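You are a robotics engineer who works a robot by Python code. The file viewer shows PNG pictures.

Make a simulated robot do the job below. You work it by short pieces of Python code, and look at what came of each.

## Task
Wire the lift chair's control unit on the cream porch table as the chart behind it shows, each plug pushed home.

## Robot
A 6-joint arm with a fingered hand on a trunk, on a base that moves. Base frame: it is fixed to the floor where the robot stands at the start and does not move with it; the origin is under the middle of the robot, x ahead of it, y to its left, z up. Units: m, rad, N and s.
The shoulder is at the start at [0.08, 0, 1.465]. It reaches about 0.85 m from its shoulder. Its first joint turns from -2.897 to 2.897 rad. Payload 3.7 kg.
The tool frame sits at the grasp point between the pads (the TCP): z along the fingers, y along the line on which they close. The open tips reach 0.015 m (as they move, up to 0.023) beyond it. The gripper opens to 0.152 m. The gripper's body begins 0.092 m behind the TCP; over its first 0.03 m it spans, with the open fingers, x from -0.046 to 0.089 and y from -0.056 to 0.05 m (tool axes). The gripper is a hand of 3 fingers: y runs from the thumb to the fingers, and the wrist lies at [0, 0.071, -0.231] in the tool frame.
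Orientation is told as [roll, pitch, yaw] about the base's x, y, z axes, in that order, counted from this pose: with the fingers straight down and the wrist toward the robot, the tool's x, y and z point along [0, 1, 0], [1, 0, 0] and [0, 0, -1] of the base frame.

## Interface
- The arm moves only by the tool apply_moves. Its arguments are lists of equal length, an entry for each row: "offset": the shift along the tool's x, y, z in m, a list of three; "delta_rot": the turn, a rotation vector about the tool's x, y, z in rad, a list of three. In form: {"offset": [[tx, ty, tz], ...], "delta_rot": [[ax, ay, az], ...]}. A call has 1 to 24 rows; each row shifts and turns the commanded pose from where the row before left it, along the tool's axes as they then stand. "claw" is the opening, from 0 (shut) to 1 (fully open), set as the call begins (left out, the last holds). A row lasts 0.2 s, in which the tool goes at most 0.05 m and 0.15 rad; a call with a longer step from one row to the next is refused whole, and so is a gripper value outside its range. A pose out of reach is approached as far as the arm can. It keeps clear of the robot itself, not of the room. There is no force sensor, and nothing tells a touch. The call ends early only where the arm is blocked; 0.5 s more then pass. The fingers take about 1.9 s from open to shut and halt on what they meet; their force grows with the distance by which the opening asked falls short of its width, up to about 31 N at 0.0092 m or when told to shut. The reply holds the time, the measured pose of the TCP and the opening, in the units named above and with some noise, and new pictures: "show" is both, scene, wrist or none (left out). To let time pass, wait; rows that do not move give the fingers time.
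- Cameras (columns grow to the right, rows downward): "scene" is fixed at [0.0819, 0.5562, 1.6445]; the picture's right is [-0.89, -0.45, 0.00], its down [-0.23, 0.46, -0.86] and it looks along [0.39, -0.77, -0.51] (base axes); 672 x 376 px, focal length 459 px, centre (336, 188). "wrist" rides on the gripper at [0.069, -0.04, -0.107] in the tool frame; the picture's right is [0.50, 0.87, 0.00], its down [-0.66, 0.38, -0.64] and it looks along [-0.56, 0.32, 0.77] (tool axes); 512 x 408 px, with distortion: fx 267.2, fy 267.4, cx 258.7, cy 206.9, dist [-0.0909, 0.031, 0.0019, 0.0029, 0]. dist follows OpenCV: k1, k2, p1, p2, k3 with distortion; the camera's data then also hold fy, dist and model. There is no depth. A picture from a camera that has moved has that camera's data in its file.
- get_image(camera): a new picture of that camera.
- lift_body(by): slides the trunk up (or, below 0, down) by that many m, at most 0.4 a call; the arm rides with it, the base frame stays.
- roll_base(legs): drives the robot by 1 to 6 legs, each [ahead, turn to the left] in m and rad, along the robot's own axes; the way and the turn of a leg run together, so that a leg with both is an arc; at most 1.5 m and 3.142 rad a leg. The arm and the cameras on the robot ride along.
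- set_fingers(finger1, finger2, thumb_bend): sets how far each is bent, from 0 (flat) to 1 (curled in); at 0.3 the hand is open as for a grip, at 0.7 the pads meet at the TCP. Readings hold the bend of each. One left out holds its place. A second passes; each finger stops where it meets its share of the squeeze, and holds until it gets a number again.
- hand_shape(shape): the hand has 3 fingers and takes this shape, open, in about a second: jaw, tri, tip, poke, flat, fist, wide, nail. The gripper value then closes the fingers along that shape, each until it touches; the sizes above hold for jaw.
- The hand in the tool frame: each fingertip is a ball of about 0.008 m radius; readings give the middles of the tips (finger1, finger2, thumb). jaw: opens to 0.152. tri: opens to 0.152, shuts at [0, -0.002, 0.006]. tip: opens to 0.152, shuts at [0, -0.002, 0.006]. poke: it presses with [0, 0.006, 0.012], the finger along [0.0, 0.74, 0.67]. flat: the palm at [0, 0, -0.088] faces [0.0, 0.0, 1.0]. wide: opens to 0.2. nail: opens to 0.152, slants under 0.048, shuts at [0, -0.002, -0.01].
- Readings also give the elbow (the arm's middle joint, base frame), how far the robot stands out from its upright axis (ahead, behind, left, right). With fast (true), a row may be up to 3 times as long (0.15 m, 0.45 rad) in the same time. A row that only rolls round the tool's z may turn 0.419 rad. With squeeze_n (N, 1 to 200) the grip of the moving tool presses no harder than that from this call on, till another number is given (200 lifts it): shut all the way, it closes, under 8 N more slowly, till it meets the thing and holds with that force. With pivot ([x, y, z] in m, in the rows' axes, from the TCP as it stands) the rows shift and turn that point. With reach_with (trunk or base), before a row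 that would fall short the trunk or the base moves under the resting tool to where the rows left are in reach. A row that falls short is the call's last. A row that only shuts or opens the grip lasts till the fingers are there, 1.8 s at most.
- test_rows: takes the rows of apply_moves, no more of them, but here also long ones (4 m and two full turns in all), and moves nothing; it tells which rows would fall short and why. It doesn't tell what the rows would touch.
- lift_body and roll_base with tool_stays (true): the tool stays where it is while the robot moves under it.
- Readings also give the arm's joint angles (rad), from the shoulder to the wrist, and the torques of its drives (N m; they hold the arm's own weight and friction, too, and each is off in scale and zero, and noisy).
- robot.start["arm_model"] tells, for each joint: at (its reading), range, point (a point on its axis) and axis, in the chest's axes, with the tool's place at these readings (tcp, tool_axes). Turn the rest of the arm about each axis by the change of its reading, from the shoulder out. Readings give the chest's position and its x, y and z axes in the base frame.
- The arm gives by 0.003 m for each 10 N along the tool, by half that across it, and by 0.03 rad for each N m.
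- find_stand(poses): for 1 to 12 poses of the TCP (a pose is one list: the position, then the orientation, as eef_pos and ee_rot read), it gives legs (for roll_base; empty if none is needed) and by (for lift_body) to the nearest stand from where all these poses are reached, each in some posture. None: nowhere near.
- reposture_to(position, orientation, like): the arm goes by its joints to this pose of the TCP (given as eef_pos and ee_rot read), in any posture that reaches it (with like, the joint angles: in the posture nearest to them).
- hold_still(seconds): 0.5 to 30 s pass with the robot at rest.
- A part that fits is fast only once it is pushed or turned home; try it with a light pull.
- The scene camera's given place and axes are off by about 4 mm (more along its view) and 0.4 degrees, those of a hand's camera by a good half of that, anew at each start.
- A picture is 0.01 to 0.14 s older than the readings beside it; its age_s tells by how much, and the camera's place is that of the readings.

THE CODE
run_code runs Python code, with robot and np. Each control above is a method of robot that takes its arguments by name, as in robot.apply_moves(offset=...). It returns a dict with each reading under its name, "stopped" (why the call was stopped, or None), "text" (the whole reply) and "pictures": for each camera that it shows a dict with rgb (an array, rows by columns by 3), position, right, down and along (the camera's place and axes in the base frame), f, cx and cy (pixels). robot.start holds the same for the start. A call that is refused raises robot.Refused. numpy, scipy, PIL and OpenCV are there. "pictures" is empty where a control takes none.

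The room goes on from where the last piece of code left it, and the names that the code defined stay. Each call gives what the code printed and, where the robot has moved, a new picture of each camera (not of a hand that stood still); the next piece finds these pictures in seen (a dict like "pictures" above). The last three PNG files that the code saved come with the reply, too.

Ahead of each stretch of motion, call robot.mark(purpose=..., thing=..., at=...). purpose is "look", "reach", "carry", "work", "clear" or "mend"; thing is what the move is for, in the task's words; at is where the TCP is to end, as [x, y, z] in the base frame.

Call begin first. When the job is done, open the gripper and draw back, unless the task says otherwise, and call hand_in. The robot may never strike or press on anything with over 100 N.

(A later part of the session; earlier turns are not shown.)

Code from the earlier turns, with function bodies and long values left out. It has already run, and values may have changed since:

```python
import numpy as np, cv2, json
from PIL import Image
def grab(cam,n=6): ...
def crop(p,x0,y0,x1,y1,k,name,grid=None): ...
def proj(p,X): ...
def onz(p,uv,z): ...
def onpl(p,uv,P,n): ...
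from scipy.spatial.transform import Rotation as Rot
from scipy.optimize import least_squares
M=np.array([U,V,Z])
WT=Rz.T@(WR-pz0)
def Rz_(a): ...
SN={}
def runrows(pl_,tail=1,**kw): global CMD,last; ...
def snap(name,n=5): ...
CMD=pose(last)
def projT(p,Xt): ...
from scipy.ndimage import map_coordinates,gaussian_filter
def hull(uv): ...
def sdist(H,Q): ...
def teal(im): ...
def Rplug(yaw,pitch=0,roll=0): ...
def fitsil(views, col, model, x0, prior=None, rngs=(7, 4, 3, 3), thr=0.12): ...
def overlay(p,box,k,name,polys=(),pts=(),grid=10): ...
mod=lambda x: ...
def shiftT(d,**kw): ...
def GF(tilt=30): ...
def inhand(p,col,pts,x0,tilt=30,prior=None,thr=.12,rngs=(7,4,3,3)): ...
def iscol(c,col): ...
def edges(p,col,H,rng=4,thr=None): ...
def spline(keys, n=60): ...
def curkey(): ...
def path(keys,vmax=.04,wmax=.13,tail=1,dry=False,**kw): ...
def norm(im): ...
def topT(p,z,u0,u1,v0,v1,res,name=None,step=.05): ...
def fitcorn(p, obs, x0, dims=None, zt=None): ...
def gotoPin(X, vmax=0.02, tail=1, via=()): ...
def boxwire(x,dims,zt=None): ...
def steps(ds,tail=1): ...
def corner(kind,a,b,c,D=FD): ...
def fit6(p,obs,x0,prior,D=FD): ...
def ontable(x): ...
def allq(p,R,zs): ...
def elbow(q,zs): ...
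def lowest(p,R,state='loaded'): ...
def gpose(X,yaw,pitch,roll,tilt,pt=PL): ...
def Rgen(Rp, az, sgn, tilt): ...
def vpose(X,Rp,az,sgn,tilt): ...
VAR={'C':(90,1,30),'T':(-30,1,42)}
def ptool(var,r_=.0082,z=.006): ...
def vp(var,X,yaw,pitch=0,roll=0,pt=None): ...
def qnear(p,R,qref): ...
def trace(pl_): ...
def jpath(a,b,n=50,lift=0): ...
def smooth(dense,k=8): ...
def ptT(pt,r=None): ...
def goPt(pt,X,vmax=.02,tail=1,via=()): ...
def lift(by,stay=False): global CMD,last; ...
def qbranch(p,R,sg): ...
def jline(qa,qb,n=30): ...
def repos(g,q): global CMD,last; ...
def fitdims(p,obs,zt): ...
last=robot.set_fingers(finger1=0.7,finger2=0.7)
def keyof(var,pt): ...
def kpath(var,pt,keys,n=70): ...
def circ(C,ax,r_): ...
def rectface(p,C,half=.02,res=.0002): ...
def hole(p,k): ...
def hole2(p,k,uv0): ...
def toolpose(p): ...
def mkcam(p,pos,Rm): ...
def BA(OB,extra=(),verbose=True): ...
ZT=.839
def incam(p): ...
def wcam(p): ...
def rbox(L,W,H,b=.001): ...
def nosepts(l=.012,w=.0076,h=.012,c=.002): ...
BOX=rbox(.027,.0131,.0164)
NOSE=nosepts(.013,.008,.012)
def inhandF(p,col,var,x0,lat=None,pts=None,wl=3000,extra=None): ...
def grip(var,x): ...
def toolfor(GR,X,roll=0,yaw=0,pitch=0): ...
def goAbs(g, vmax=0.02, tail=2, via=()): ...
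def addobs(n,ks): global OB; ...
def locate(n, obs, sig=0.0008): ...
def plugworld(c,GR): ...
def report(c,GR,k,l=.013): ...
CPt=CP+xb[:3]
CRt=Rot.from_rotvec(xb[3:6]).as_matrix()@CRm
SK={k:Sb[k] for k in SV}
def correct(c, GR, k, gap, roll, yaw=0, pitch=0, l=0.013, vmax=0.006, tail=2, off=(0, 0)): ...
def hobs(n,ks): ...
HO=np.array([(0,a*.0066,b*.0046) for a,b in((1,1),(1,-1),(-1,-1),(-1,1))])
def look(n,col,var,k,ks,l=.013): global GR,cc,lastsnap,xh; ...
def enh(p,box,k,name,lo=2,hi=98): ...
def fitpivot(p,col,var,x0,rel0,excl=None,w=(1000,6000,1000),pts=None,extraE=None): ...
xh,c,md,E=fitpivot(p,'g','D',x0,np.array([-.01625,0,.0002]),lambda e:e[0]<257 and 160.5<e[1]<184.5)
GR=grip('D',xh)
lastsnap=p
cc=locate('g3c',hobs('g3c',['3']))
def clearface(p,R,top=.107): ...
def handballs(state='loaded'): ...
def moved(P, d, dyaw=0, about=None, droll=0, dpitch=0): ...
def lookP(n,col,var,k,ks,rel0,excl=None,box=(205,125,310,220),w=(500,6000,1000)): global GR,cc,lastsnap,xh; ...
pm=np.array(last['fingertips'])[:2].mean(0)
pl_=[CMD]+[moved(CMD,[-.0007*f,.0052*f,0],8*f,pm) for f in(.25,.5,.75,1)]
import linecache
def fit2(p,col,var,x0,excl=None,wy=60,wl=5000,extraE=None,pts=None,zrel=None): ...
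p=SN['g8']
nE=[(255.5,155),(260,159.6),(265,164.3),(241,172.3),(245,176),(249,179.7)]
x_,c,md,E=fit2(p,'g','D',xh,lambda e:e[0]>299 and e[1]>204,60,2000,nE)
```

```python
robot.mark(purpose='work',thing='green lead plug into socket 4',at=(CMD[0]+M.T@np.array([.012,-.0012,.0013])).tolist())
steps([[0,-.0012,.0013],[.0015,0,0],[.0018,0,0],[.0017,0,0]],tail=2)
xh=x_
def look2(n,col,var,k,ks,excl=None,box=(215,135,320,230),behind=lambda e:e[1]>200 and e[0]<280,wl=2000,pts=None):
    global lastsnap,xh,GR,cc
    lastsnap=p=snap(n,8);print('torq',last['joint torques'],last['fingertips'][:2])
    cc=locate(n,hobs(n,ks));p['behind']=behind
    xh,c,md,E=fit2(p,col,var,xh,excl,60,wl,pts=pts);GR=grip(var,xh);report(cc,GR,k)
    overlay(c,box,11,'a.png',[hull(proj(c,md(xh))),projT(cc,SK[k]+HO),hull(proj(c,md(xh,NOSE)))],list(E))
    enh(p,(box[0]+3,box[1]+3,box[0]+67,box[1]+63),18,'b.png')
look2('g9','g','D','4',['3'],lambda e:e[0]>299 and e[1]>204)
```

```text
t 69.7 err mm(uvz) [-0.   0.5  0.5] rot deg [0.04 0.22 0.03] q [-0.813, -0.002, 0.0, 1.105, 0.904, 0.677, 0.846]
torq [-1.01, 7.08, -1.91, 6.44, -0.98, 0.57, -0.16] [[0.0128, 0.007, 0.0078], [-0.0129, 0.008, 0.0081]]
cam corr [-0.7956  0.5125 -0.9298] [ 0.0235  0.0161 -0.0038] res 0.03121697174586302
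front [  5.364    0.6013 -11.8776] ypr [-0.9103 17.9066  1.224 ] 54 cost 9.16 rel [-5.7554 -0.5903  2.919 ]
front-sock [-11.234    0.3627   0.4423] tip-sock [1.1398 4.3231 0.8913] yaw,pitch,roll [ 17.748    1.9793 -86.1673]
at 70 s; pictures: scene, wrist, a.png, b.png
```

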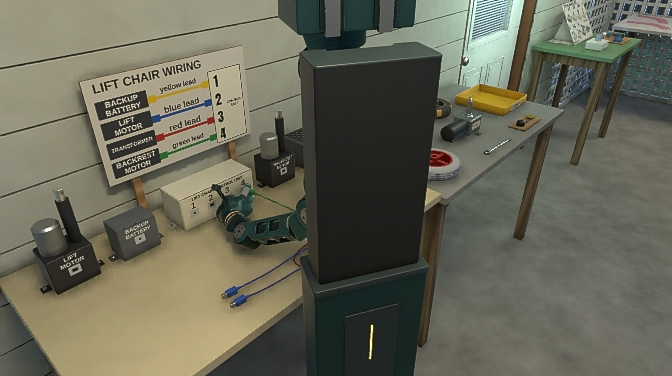

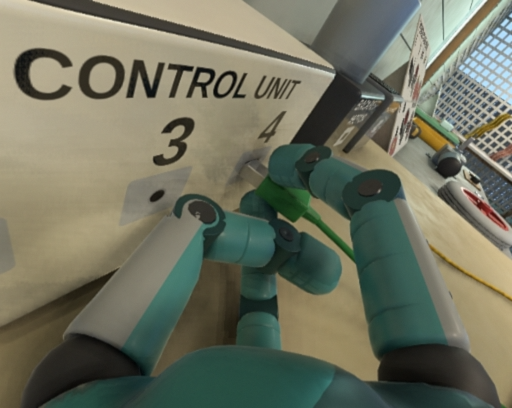

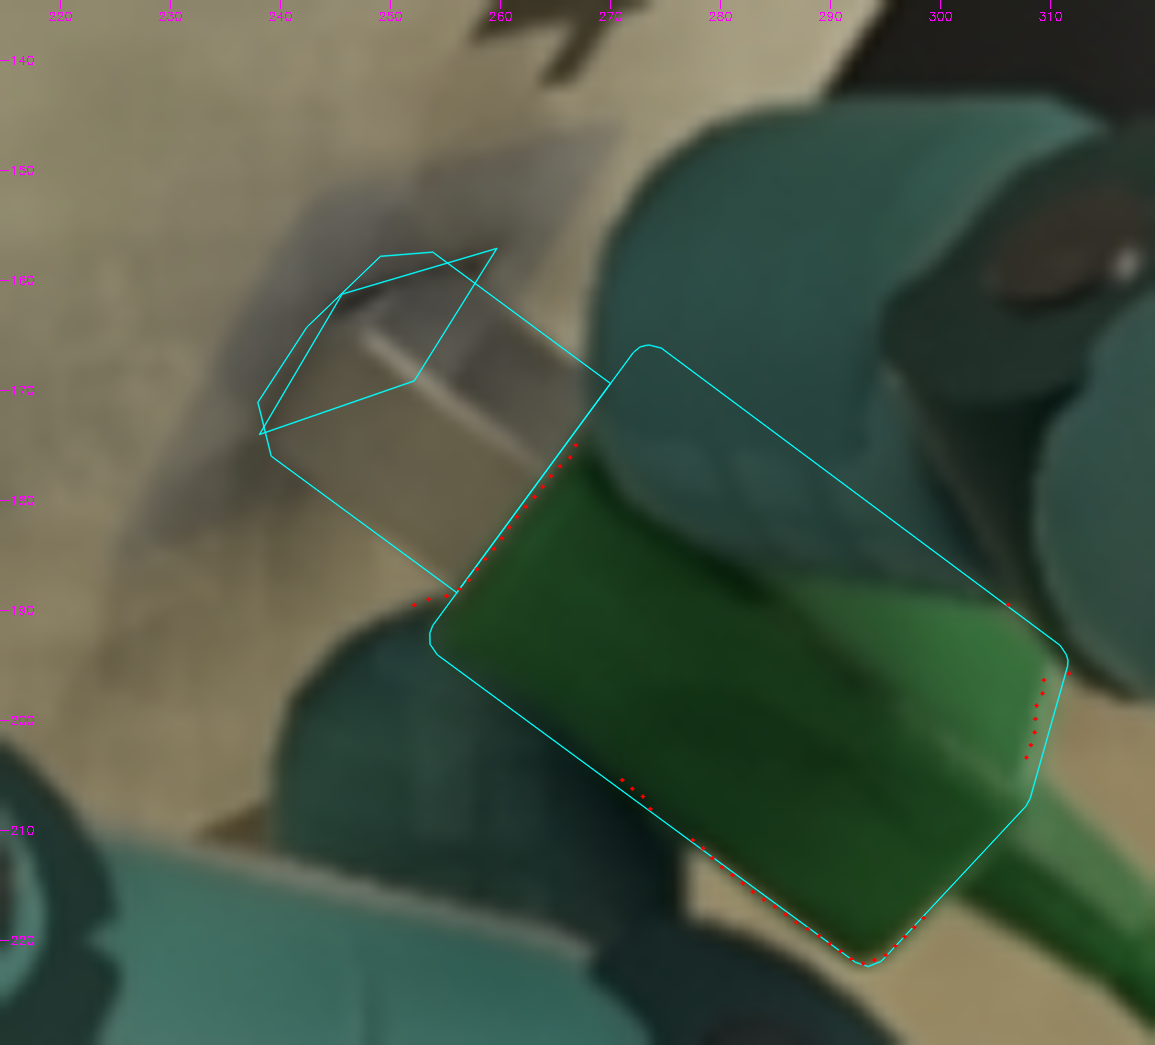

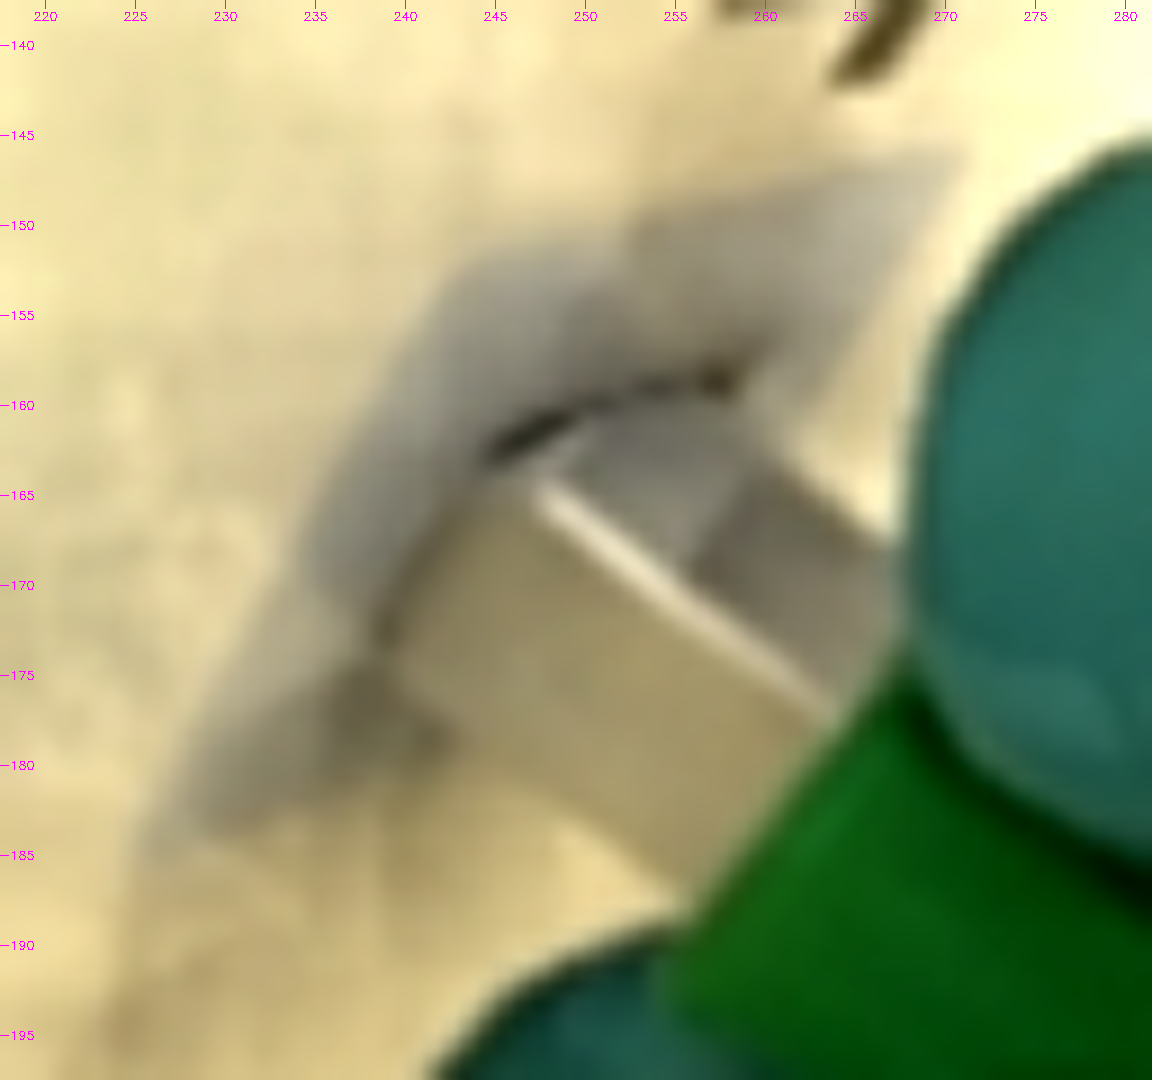

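```python
ims=[]
for n in ['g0','g1','g2','g3b','g5','g8']:
    ims.append(SN[n]['rgb'])
Image.fromarray(np.vstack([np.hstack(ims[:3]),np.hstack(ims[3:])])).save('a.png')
crop(SN['g5'],400,220,512,408,6,'b.png',10)
s=grab('scene',6);crop(s,190,150,330,320,7,'c.png',10)
c=wcam(SN['g5'])
for uv in [(425,233),(470,260),(510,285),(505,360),(480,368),(500,400),(352,245)]: print(uv,M@onz(c,uv,ZT+.002))
print(last['elbow'],M@np.array(last['elbow']))
```

```text
(425, 233) [ 0.8109 -0.4153  0.841 ]
(470, 260) [ 0.7287 -0.4478  0.841 ]
(510, 285) [ 0.649  -0.4755  0.841 ]
(505, 360) [ 0.7264 -0.2892  0.841 ]
(480, 368) [ 0.7641 -0.252   0.841 ]
(500, 400) [ 0.7509 -0.2357  0.841 ]
(352, 245) [ 0.902  -0.2709  0.841 ]
[0.542, -0.2375, 1.0461] [ 0.5853 -0.0871  1.0461]
at 70 s; pictures: a.png, b.png, c.png
```

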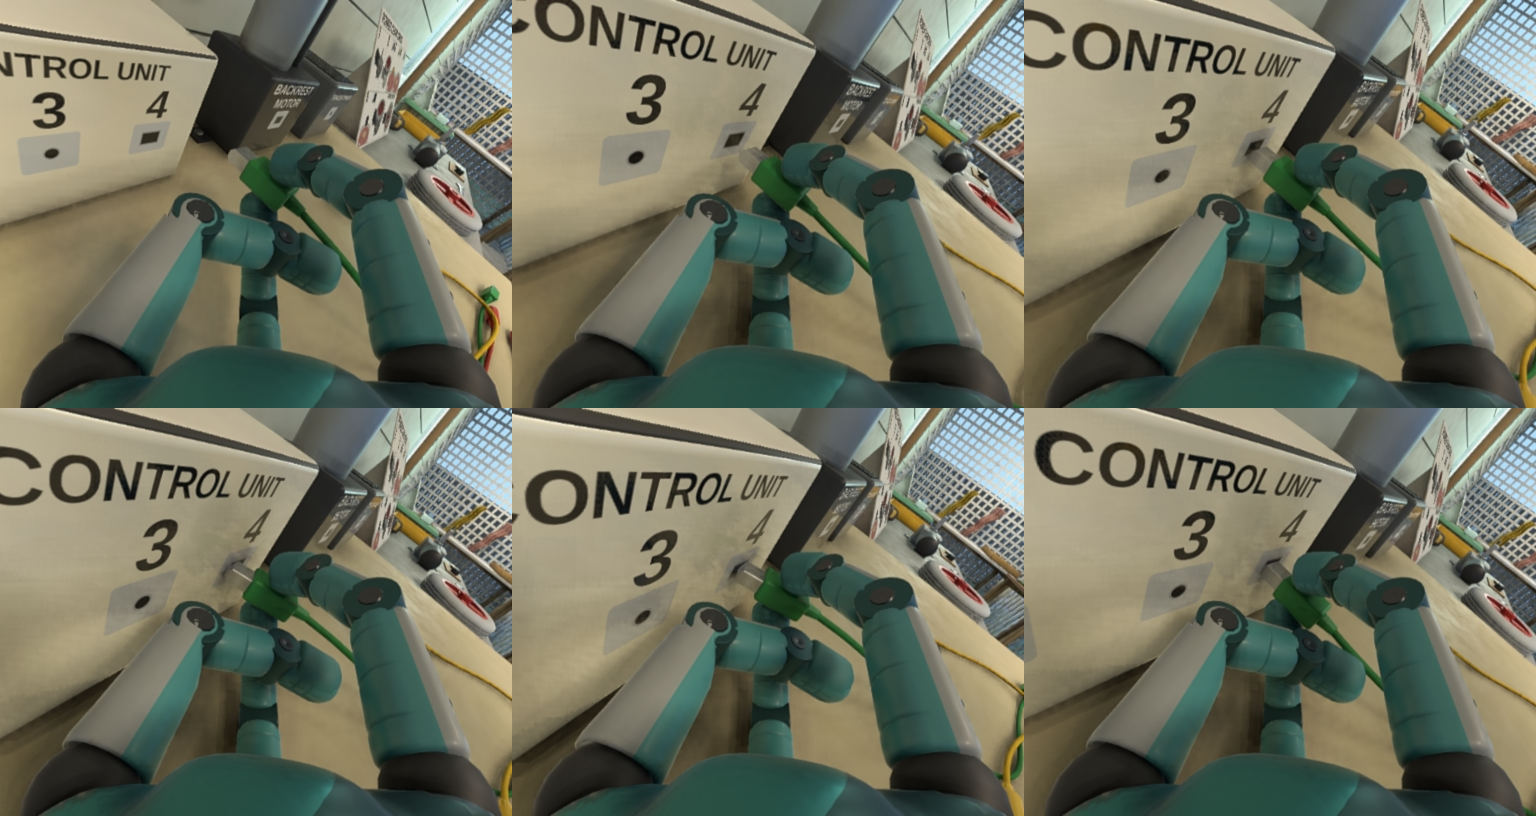

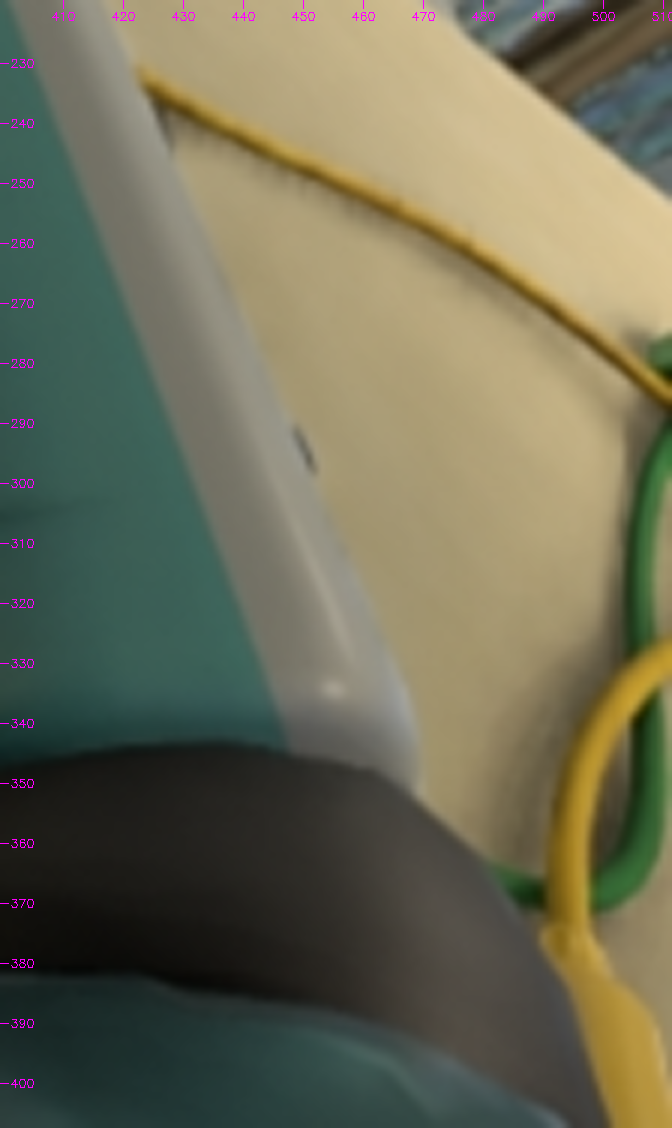

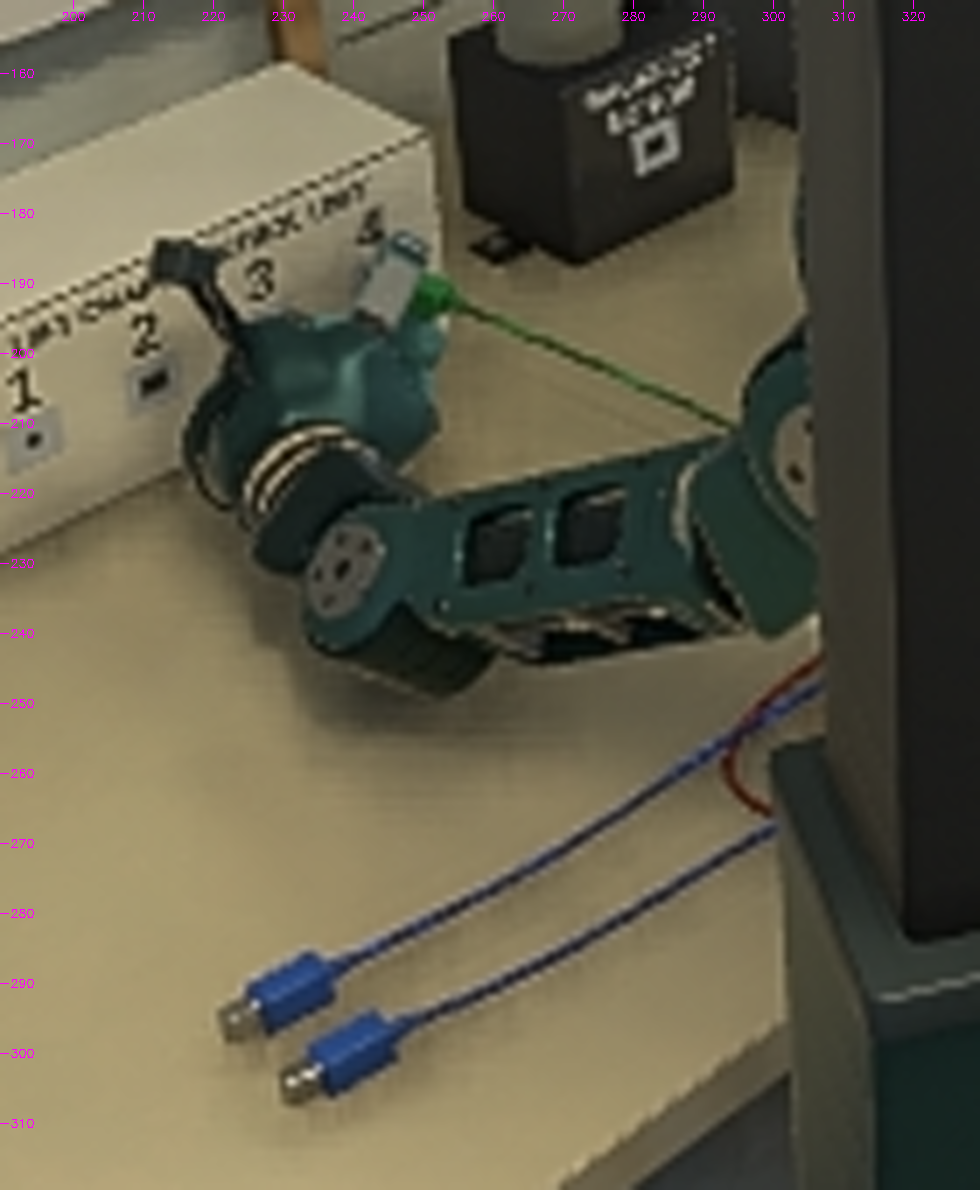

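```python
def ridge(p,a,b,n=14):
    im=p['rgb'].astype(float).mean(2);a=np.array(a,float);b=np.array(b,float);d=(b-a)/np.linalg.norm(b-a);nn=np.array([-d[1],d[0]]);P_=[]
    for t in np.linspace(0,1,n):
        q=a+(b-a)*t;s=np.arange(-3,3.01,.1);X=q+s[:,None]*nn;v=map_coordinates(im,[X[:,1],X[:,0]],order=3)
        v=v-np.interp(s,[-3,3],[v[:4].mean(),v[-4:].mean()]);w=np.clip(v-.5*v.max(),0,None);P_.append(q+nn*(w*s).sum()/w.sum())
    P_=np.array(P_);m=P_.mean(0);d=np.linalg.svd(P_-m)[2][0];return [m+d*((e-m)@d) for e in(a,b)]
HL={'g2':[(234,151),(247,161)],'g3c':[(234,161.5),(250,171.5)],'g4':[(232.5,163),(249,173)],'g5':[(232.5,163),(249,173)],'g6':[(234,165),(250,174.5)],'g7':[(236,163.5),(251,173)],'g8':[(246,159),(256,169)],'g9':[(248.5,165.5),(262,176)]}
CC={}
for n,(a,b) in HL.items():
    p=SN[n];c=incam(p);A,B=ridge(p,a,b)
    tips=np.array(p['r']['fingertips'])[:2];tm=tips.mean(0)
    import io,contextlib
    with contextlib.redirect_stdout(io.StringIO()): cw=locate(n,hobs(n,['3']))
    CC[n]=cw
    Rt=np.array([cw['right'],cw['down'],cw['along']]).T@CRt.T;pt=cw['position']-Rt@CPt
    W=lambda X:(M@(pt+Rt@X)-SK['4'])*1e3
    out=[]
    for nrm in (np.array([1.,0,0]),(tips[0]-tips[1])/np.linalg.norm(tips[0]-tips[1])):
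        XA,XB=[W(onpl(c,q,tm+nrm*.0038,nrm)) for q in(A,B)];d=XA-XB;d/=np.linalg.norm(d);X0=XA-d*XA[0]/d[0]
        out.append((np.round(X0[1:],1),round(np.degrees(np.arctan2(d[1],d[0])),1)))
    print(n,'edge at u=0 (v,z), yaw',out,'pinch',np.round(W(tm),1))
```

```text
g2 edge at u=0 (v,z), yaw [(array([6.9, 3.6]), np.float64(1.1)), (array([6.8, 3.6]), np.float64(0.4))] pinch [-32.1   0.3  -0.9]
g3c edge at u=0 (v,z), yaw [(array([13.2,  5.3]), np.float64(21.4)), (array([11.2,  4.1]), np.float64(17.9))] pinch [-24.5  -2.2   0.4]
g4 edge at u=0 (v,z), yaw [(array([11.2,  4.1]), np.float64(21.1)), (array([9.1, 2.9]), np.float64(17.6))] pinch [-26.3  -4.9  -0.8]
g5 edge at u=0 (v,z), yaw [(array([7. , 4.9]), np.float64(20.7)), (array([5. , 3.6]), np.float64(17.2))] pinch [-25.4  -8.5  -0.1]
g6 edge at u=0 (v,z), yaw [(array([8.1, 5.1]), np.float64(21.9)), (array([6.1, 4. ]), np.float64(18.4))] pinch [-22.5  -7.8   0.2]
g7 edge at u=0 (v,z), yaw [(array([9. , 5.2]), np.float64(16.6)), (array([7.3, 4.2]), np.float64(13.2))] pinch [-21.5  -3.6   0.5]
g8 edge at u=0 (v,z), yaw [(array([7. , 3.4]), np.float64(-2.8)), (array([5.9, 2.7]), np.float64(-4.8))] pinch [-22.3   2.8  -0.7]
g9 edge at u=0 (v,z), yaw [(array([9.6, 5.3]), np.float64(13.7)), (array([8.4, 4.6]), np.float64(10.7))] pinch [-17.6   1.3   1. ]
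at 70 s; pictures: none, as the robot has not moved
```

```python
am=robot.start['arm_model']
def armframes(q,r=None):
    r=r or last;T=np.eye(4);out=[]
    Cx=np.array(r['chest axes']).T;Cp=np.array(r['chest position'])
    for i in range(7):
        pt=np.array(am['point'][i]);ax=np.array(am['axis'][i])
        out.append((Cp+Cx@(T[:3,:3]@pt+T[:3,3]),Cx@T[:3,:3]@ax))
        if np.linalg.norm(ax)>0:
            R=Rot.from_rotvec(ax*(q[i]-am['at'][i])).as_matrix();A=np.eye(4);A[:3,:3]=R;A[:3,3]=pt-R@pt;T=T@A
    return out,Cp+Cx@(T[:3,:3]@np.array(am['tcp'])+T[:3,3])
fr,tcp=armframes(last['joint angles']);print(tcp,last['eef_pos'])
for i,(pt,ax) in enumerate(fr): print(i+1,M@pt,M@ax,(pt[2]-ZT))
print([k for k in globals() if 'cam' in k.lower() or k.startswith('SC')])
s=grab('scene',12)
def circ(c_,ax,r_):
    a=np.cross(ax,[0,0,1.]);a/=np.linalg.norm(a);b=np.cross(ax,a);t=np.linspace(0,2*np.pi,40);return c_+r_*(np.cos(t)[:,None]*a+np.sin(t)[:,None]*b)
pt,ax=fr[5]
im=np.clip((s['rgb']/255.)**.55*255,0,255).astype(np.uint8);s2=dict(s);s2['rgb']=im
overlay(s2,(205,175,310,265),11,'a.png',[proj(s,circ(pt+ax*d,ax,.03)) for d in(-.05,.05)],proj(s,np.array([pt,fr[6][0],tcp,fr[4][0]])))
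crop(im,205,175,310,265,11,'b.png',10)
```

```text
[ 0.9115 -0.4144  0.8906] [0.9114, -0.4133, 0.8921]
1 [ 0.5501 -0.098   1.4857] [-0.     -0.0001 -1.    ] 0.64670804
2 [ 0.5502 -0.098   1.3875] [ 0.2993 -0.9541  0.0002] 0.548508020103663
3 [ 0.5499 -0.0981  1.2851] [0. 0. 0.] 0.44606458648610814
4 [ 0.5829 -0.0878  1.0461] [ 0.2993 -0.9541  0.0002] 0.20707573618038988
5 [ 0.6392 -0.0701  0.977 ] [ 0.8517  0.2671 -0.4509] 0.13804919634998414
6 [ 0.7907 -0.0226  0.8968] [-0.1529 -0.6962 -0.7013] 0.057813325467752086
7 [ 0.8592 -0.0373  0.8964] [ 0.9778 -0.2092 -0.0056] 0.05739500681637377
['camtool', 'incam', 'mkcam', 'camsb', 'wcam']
at 70 s; pictures: a.png, b.png
```

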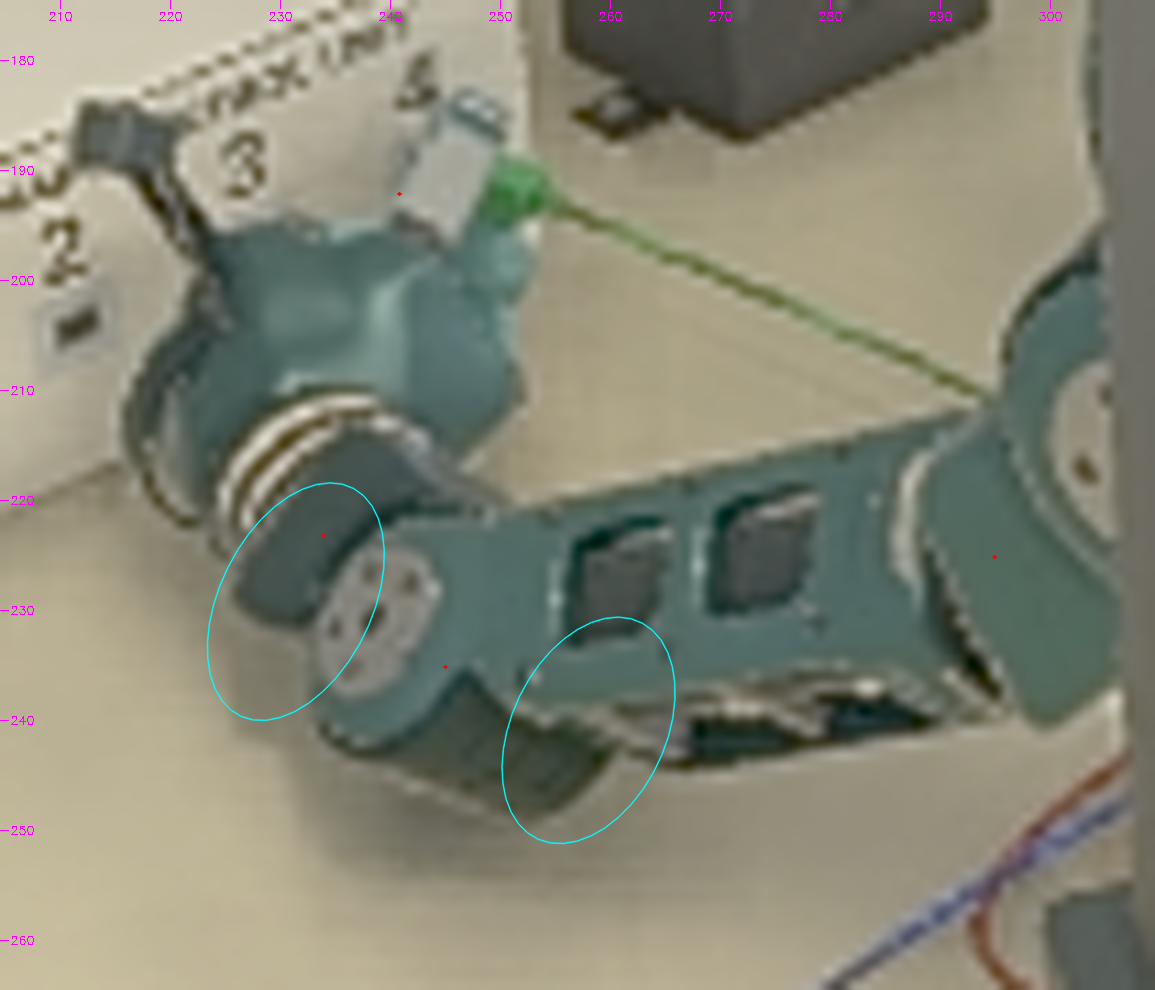

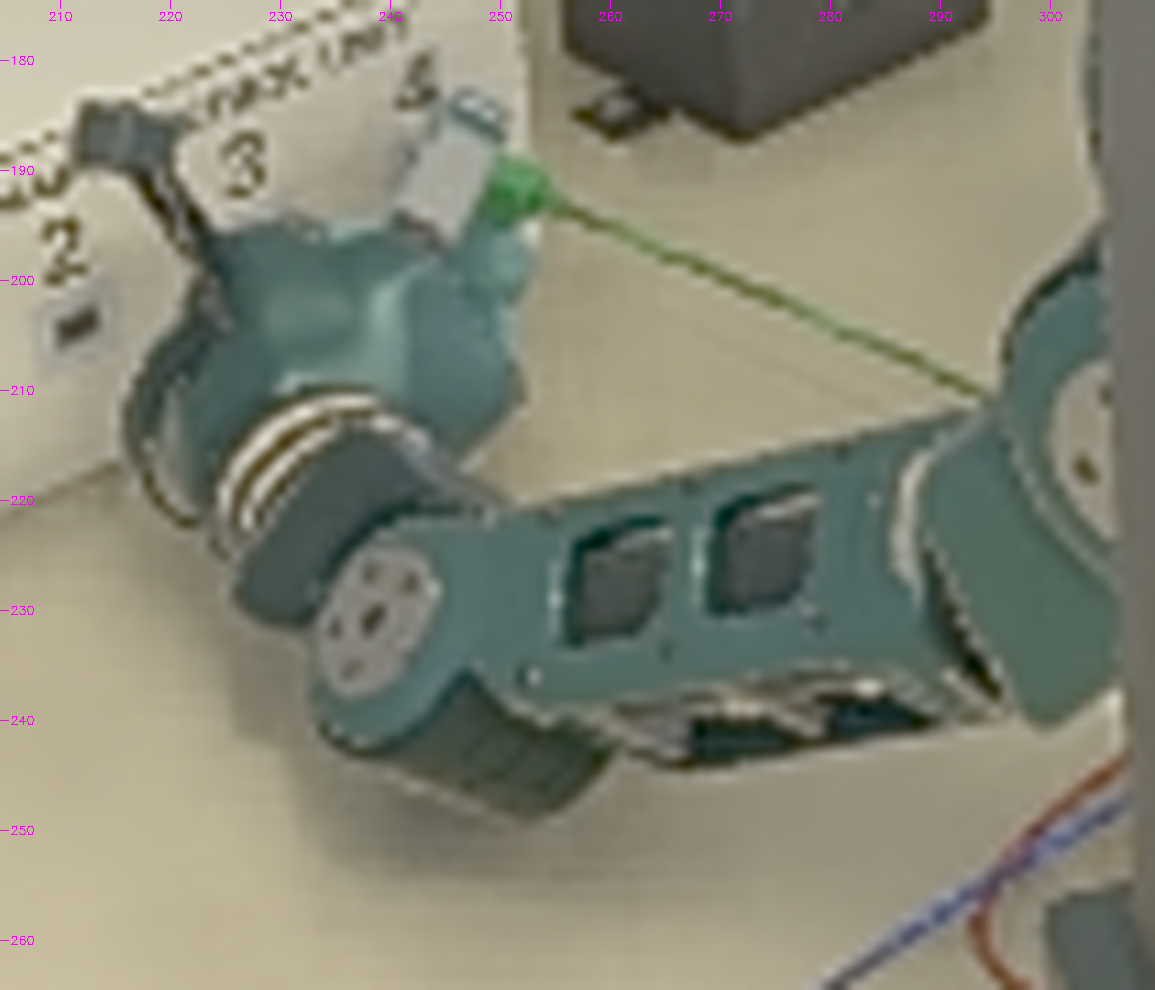

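```python
off=np.array([211.5,204.0])-projT(s,SK['2'])[0];off2=np.array([283,170.3])-projT(s,SK['BM'])[0];print(off,off2)
off=(off+off2)/2
pt,ax=fr[5]
overlay(s2,(220,210,275,260),20,'a.png',[proj(s,circ(pt+ax*d,ax,r_))+off for d,r_ in((-.036,.02),(-.03,.032),(.04,.03))],proj(s,np.array([pt,pt-ax*.036]))+off,5)
def wristlow(p,R):
    q=qnear(p,R,np.array(last['joint angles']));ax=armframes(q)[0][5][1];w=p+R@WT
    return round((w[2]-ZT-abs(ax[2])*.04-.031*np.sqrt(1-ax[2]**2))*1e3,1),np.round(q,2)
def bodylow(p,R): return round(min((p+R@np.array([sx*.0346,.02,z]))[2]-.0115-ZT for sx in(1,-1) for z in(-.09,-.125))*1e3,1)
tipT=GR[0]+GR[1][:,0]*.013
print(wristlow(*CMD),bodylow(*CMD),Rot.from_matrix(M@CMD[1]@Rgen(np.eye(3),*VAR['D']).T).as_euler('ZYX',degrees=True))
for dy in (0,5,10):
  for dp in (-2,-3):
    P=moved(CMD,[0,0,-.0005],dy,tipT,-5,dp);print(dy,dp,wristlow(*P),bodylow(*P),round(lowest(*P)['f']*1e3,1),Rot.from_matrix(M@P[1]@Rgen(np.eye(3),*VAR['D']).T).as_euler('ZYX',degrees=True))
```

```text
[ 2.8821 -0.5347] [ 2.5597 -0.19  ]
(np.float64(8.5), array([-0.82, -0.  ,  0.  ,  1.11,  0.91,  0.68,  0.84])) 9.2 [ -0.1861  -0.359  -86.96  ]
0 -2 (np.float64(2.9), array([-0.82,  0.01,  0.  ,  1.07,  0.9 ,  0.68,  0.77])) 5.6 5.4 [ -0.1541   1.6261 -91.9655]
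0 -3 (np.float64(6.4), array([-0.82,  0.  ,  0.  ,  1.1 ,  0.94,  0.66,  0.72])) 7.5 7.0 [ -0.1542   2.6261 -91.9682]
5 -2 (np.float64(4.5), array([-0.75, -0.04,  0.  ,  1.13,  0.71,  0.58,  0.91])) 5.6 5.4 [  4.8459   1.6261 -91.9655]
5 -3 (np.float64(7.7), array([-0.75, -0.05,  0.  ,  1.15,  0.75,  0.56,  0.87])) 7.5 7.0 [  4.8458   2.6261 -91.9682]
10 -2 (np.float64(9.2), array([-0.68, -0.09,  0.  ,  1.17,  0.44,  0.5 ,  1.15])) 5.6 5.4 [  9.8459   1.6261 -91.9655]
10 -3 (np.float64(12.3), array([-0.68, -0.09,  0.  ,  1.2 ,  0.46,  0.47,  1.12])) 7.5 7.0 [  9.8458   2.6261 -91.9682]
at 70 s; pictures: a.png
```

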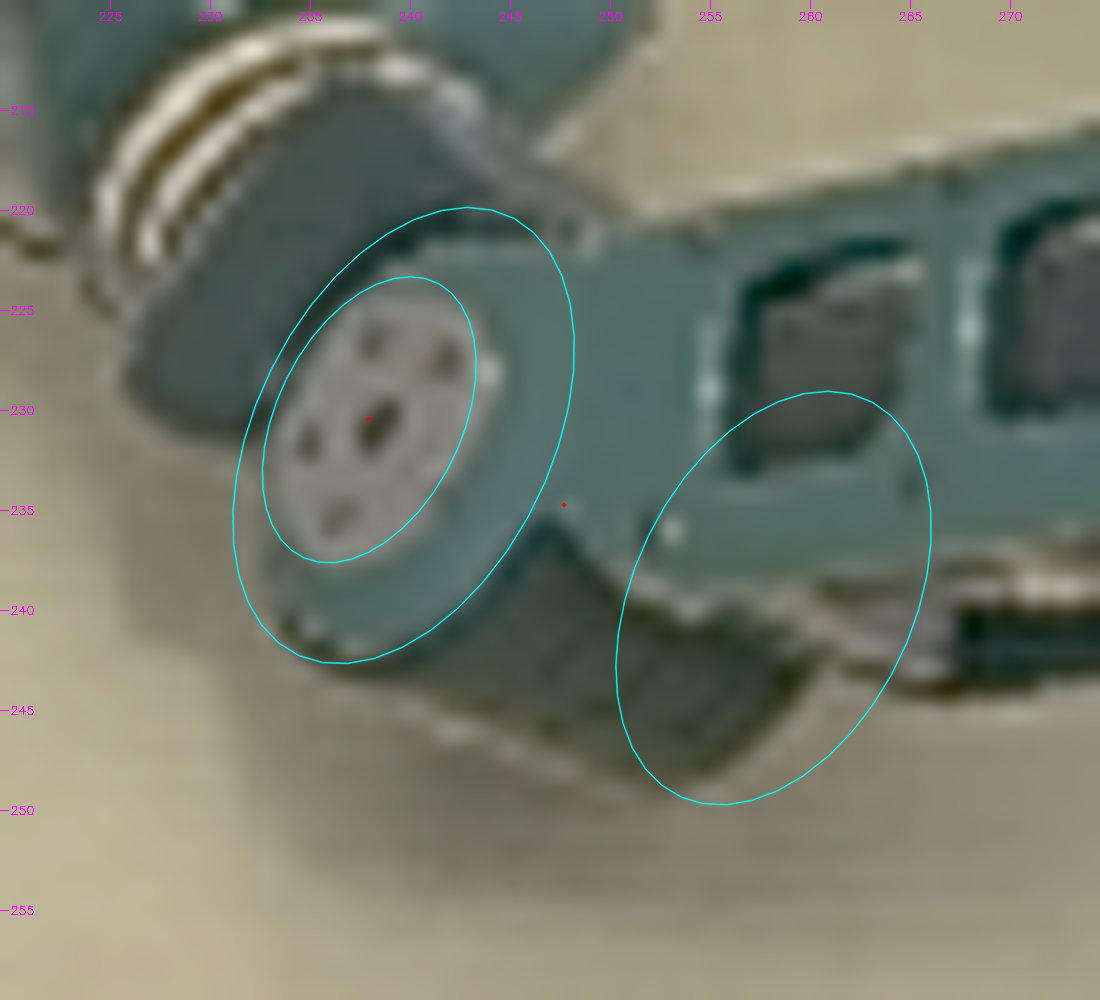

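```python
def wristlow(p,R):
    q=qnear(p,R,np.array(last['joint angles']));ax=armframes(q)[0][5][1];w=p+R@WT
    return round((w[2]-ZT-abs(ax[2])*.030-.031*np.sqrt(1-ax[2]**2))*1e3,1),np.round(q,2)
def edgepos(n,a,b,k='4',ks=('3',),half=.0038):
    p=SN[n];c=incam(p);A,B=ridge(p,a,b);tips=np.array(p['r']['fingertips'])[:2];tm=tips.mean(0)
    with contextlib.redirect_stdout(io.StringIO()): cw=locate(n,hobs(n,ks))
    Rt=np.array([cw['right'],cw['down'],cw['along']]).T@CRt.T;pt=cw['position']-Rt@CPt
    W=lambda X:(M@(pt+Rt@X)-SK[k])*1e3;nrm=(tips[0]-tips[1])/np.linalg.norm(tips[0]-tips[1])
    XA,XB=[W(onpl(c,q,tm+nrm*half,nrm)) for q in(A,B)];d=XA-XB;d/=np.linalg.norm(d);X0=XA-d*XA[0]/d[0]
    print(n,'edge at u=0 (v,z)',np.round(X0[1:],1),'yaw',round(np.degrees(np.arctan2(d[1],d[0])),1),'A',np.round(XA,1),'pinch',np.round(W(tm),1),A,B)
P0=CMD;P1=moved(P0,[-.0012,0,0]);P2=moved(P1,[0,-.0013,-.0002],0,tipT,-2.4,-1);P3=moved(P1,[0,-.0025,-.0005],0,tipT,-4.8,-2)
print(wristlow(*P3),bodylow(*P3))
robot.mark(purpose='mend',thing='green lead plug at socket 4',at=P3[0].tolist())
runrows([P0,P1,P2,P3],tail=2)
look2('g10','g','D','4',['3'],lambda e:e[0]>305 and e[1]>207 or e[0]<256 and e[1]<191)
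```

```text
(np.float64(10.3), array([-0.81,  0.  ,  0.  ,  1.08,  0.9 ,  0.68,  0.77])) 5.9
t 71.0 err mm(uvz) [-0.1  0.7  0.7] rot deg [ 0.1  -0.17  0.12] q [-0.806, 0.007, 0.0, 1.066, 0.881, 0.682, 0.792]
torq [-0.61, 6.35, -1.89, 6.49, -0.81, 0.71, -0.18] [[0.0128, 0.007, 0.0078], [-0.0132, 0.0077, 0.008]]
cam corr [-0.4781  0.3352 -0.6623] [ 0.0155  0.0093 -0.0024] res 0.019387495010647626
front [  5.9526   1.2312 -12.8598] ypr [-0.1823 18.4042  1.4714] 53 cost 12.48 rel [-5.8596 -0.9456  4.1985]
front-sock [-11.0932  -3.1267  -0.2702] tip-sock [ 1.2386  0.9683 -0.6687] yaw,pitch,roll [ 18.3697  -1.7563 -89.6633]
at 71 s; pictures: scene, wrist, a.png, b.png
```

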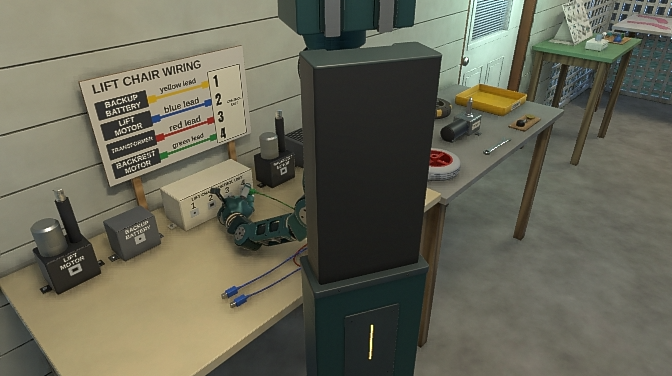

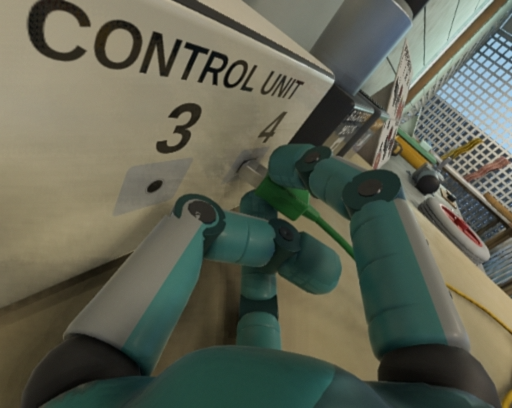

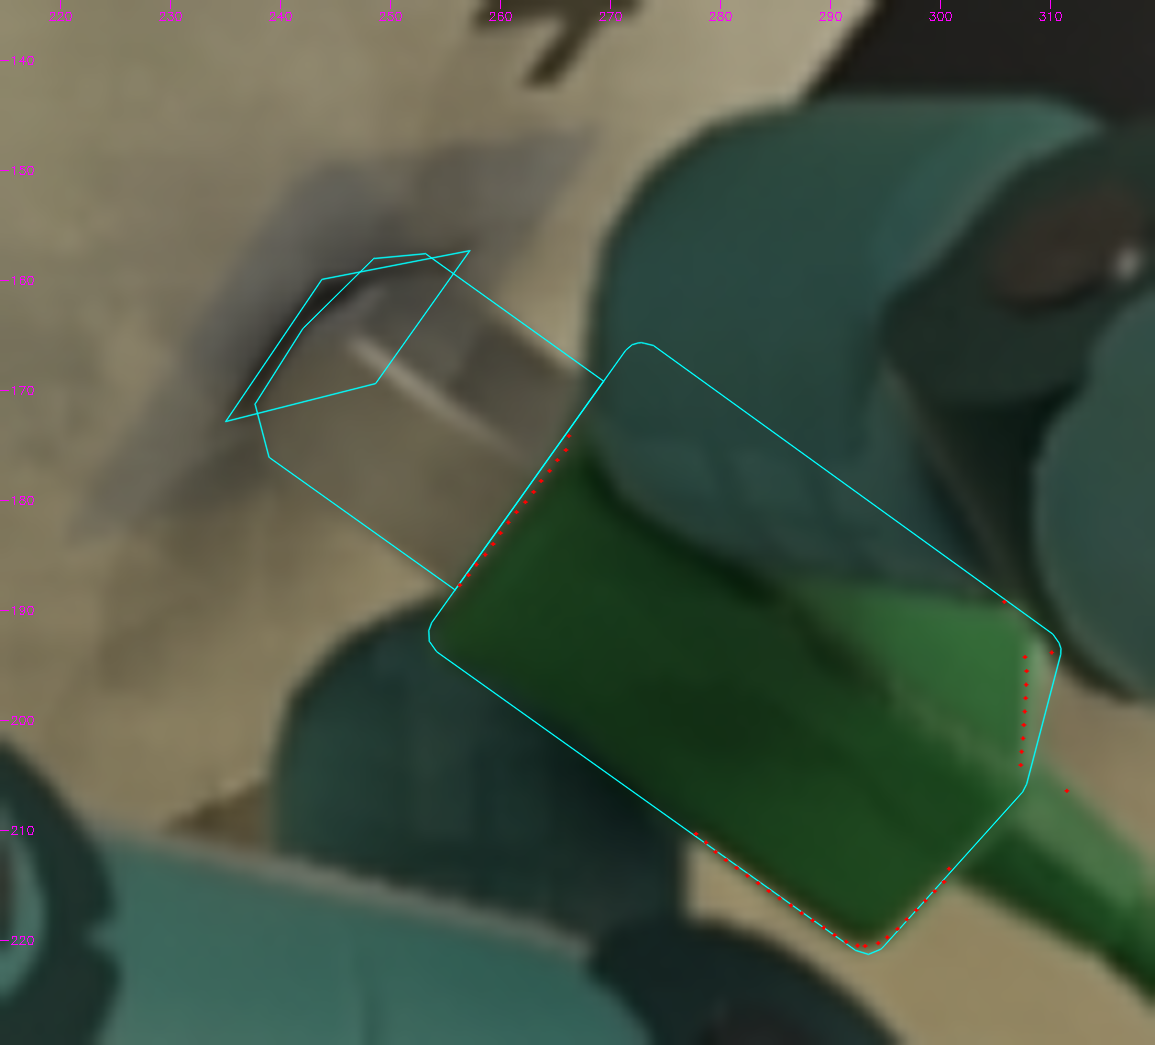

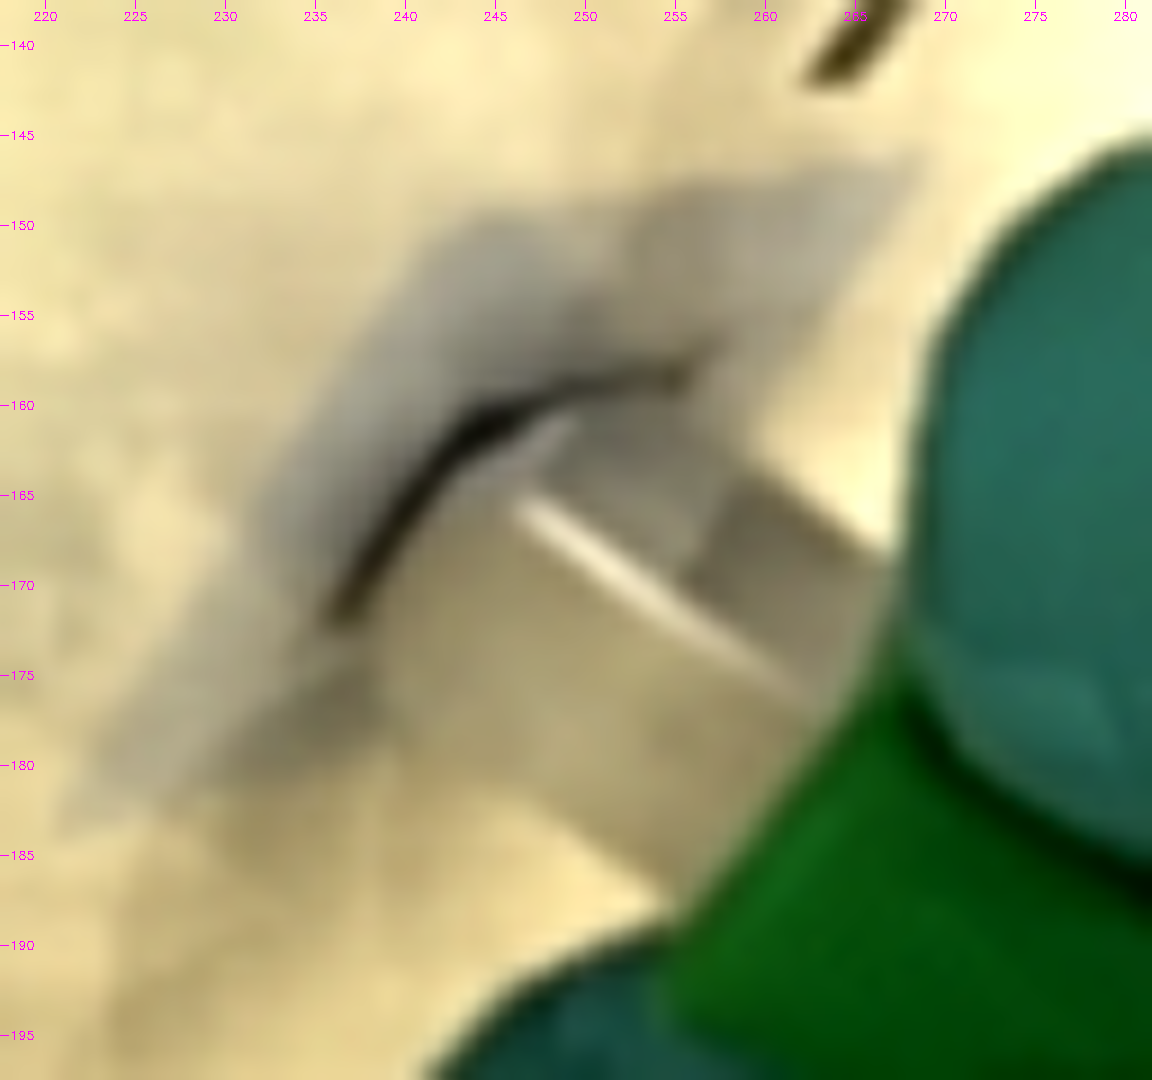

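```python
edgepos('g10',(247.8,166.3),(259,174))
edgepos('g9',*HL['g9']);edgepos('g6',*HL['g6']);edgepos('g7',*HL['g7'])
print(last['text'])
crop(SN['g10'],225,135,345,250,9,'a.png',10)
```

```text
g10 edge at u=0 (v,z) [7.8 3.5] yaw 15.3 A [-3.9  6.7  3.7] pinch [-17.9  -1.    0.9] [247.7356 166.3896] [258.7684 174.3222]
g9 edge at u=0 (v,z) [8.4 4.6] yaw 10.7 A [-3.2  7.8  4.7] pinch [-17.6   1.3   1. ] [248.4371 165.5818] [261.9938 176.0081]
g6 edge at u=0 (v,z) [6.1 4. ] yaw 18.4 A [-3.3  5.   4. ] pinch [-22.5  -7.8   0.2] [233.9047 165.1686] [250.098  174.3266]
g7 edge at u=0 (v,z) [7.3 4.2] yaw 13.2 A [-2.   6.8  4.2] pinch [-21.5  -3.6   0.5] [235.9872 163.5204] [251.0205 172.9674]
t: 71.0
eef_pos: [0.9096, -0.4151, 0.8917]
ee_rot: [1.578, -0.038, -2.744]
opening: 0.039
shape: fingers
bend: [0.66, 0.66, 1.0]
fingertips: [[0.0128, 0.007, 0.0078], [-0.0132, 0.0077, 0.008], [0.0003, 0.0297, -0.0398]]
joint angles: [-0.806, 0.007, 0.0, 1.066, 0.881, 0.682, 0.792]
joint torques: [-0.61, 6.35, -1.89, 6.49, -0.81, 0.71, -0.18]
elbow: [0.5426, -0.2396, 1.0488]
joints allow a turn about the tool's z of: [0.349, -0.175]
trunk travel left (down, up): [-0.748, 0.092]
robot x, y, heading: [0.4469, -0.1833, -0.772]
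stands out: [0.511, 0.268, 0.304, 0.304]
chest position: [0.4478, -0.1829, 1.3874]
chest axes: [[0.715, -0.6992, 0.0], [0.6992, 0.715, 0.0], [0.0, 0.0, 1.0]]
at 71 s; pictures: a.png
```

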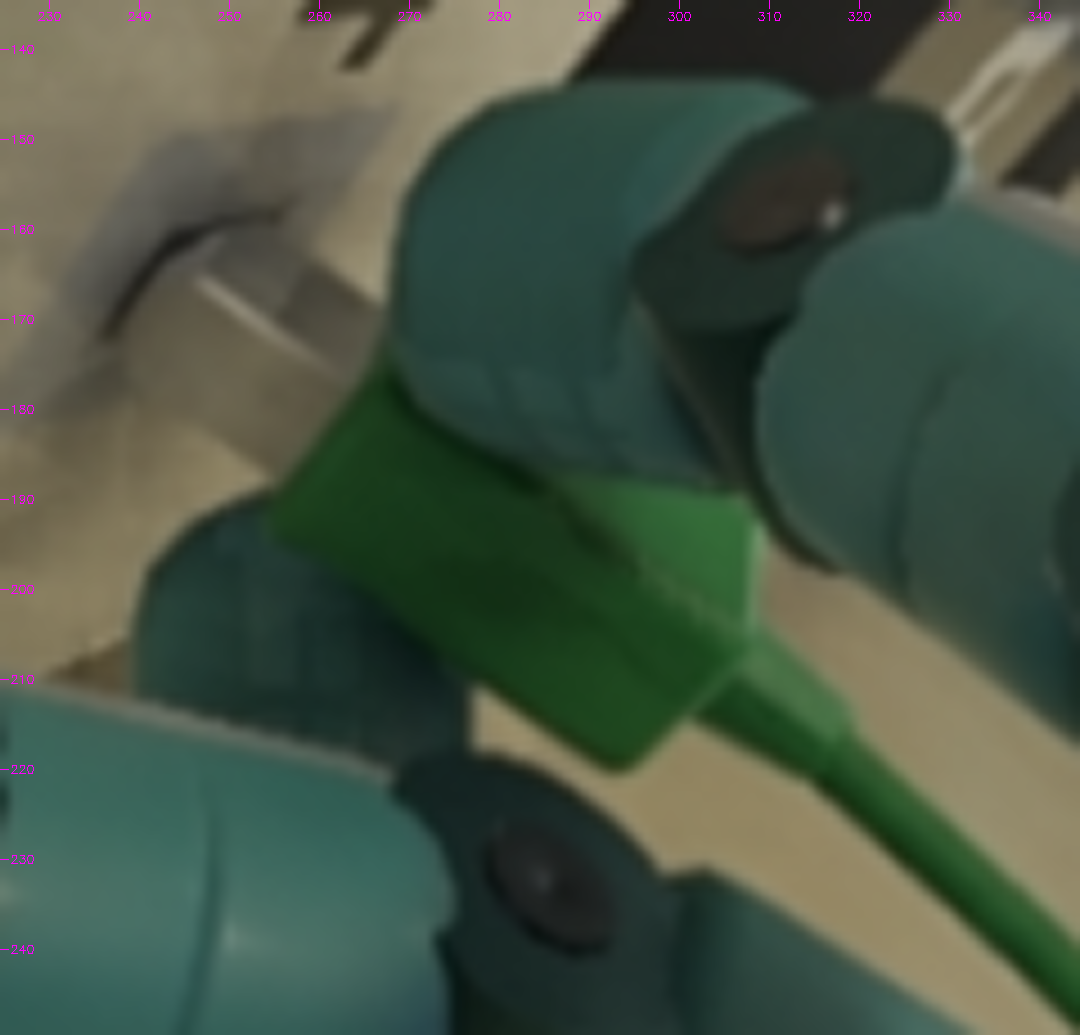

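```python
robot.mark(purpose='work',thing='green lead plug into socket 4',at=(CMD[0]+M.T@np.array([.0052,.0046,.0004])).tolist())
steps([[0,-.0007,.0004],[.002,.0005,0],[.0005,.0018,0],[.0009,.0018,0],[.0018,.001,0]],tail=2)
xh[4]=np.radians(4);xh[:3]=np.array([-.001,0,-.0109])-Rplug(0,xh[4],0)@[-.0055,0,.003]
look2('g11','g','D','4',['3'],lambda e:e[0]>305 and e[1]>207 or e[0]<256 and e[1]<191)
```

```text
t 72.6 err mm(uvz) [-1.2  0.3 -0.1] rot deg [ 0.18 -0.18  0.  ] q [-0.815, 0.021, 0.0, 1.058, 0.897, 0.686, 0.778]
torq [-0.87, 7.83, -1.89, 6.65, -1.15, 0.59, -0.22] [[0.0128, 0.007, 0.0078], [-0.0131, 0.008, 0.0078]]
cam corr [ 0.025  -0.0486  0.0619] [-0.0016 -0.0005 -0.0001] res 0.0016316777555687167
front [  2.403    0.4925 -12.7218] ypr [-0.2491 16.8583  1.3318] 54 cost 4.35 rel [-2.7908 -0.2904  2.899 ]
front-sock [-10.6147   0.3619   2.2634] tip-sock [1.8281 4.1084 1.8881] yaw,pitch,roll [ 16.757   -1.654  -89.8275]
at 73 s; pictures: scene, wrist, a.png, b.png
```

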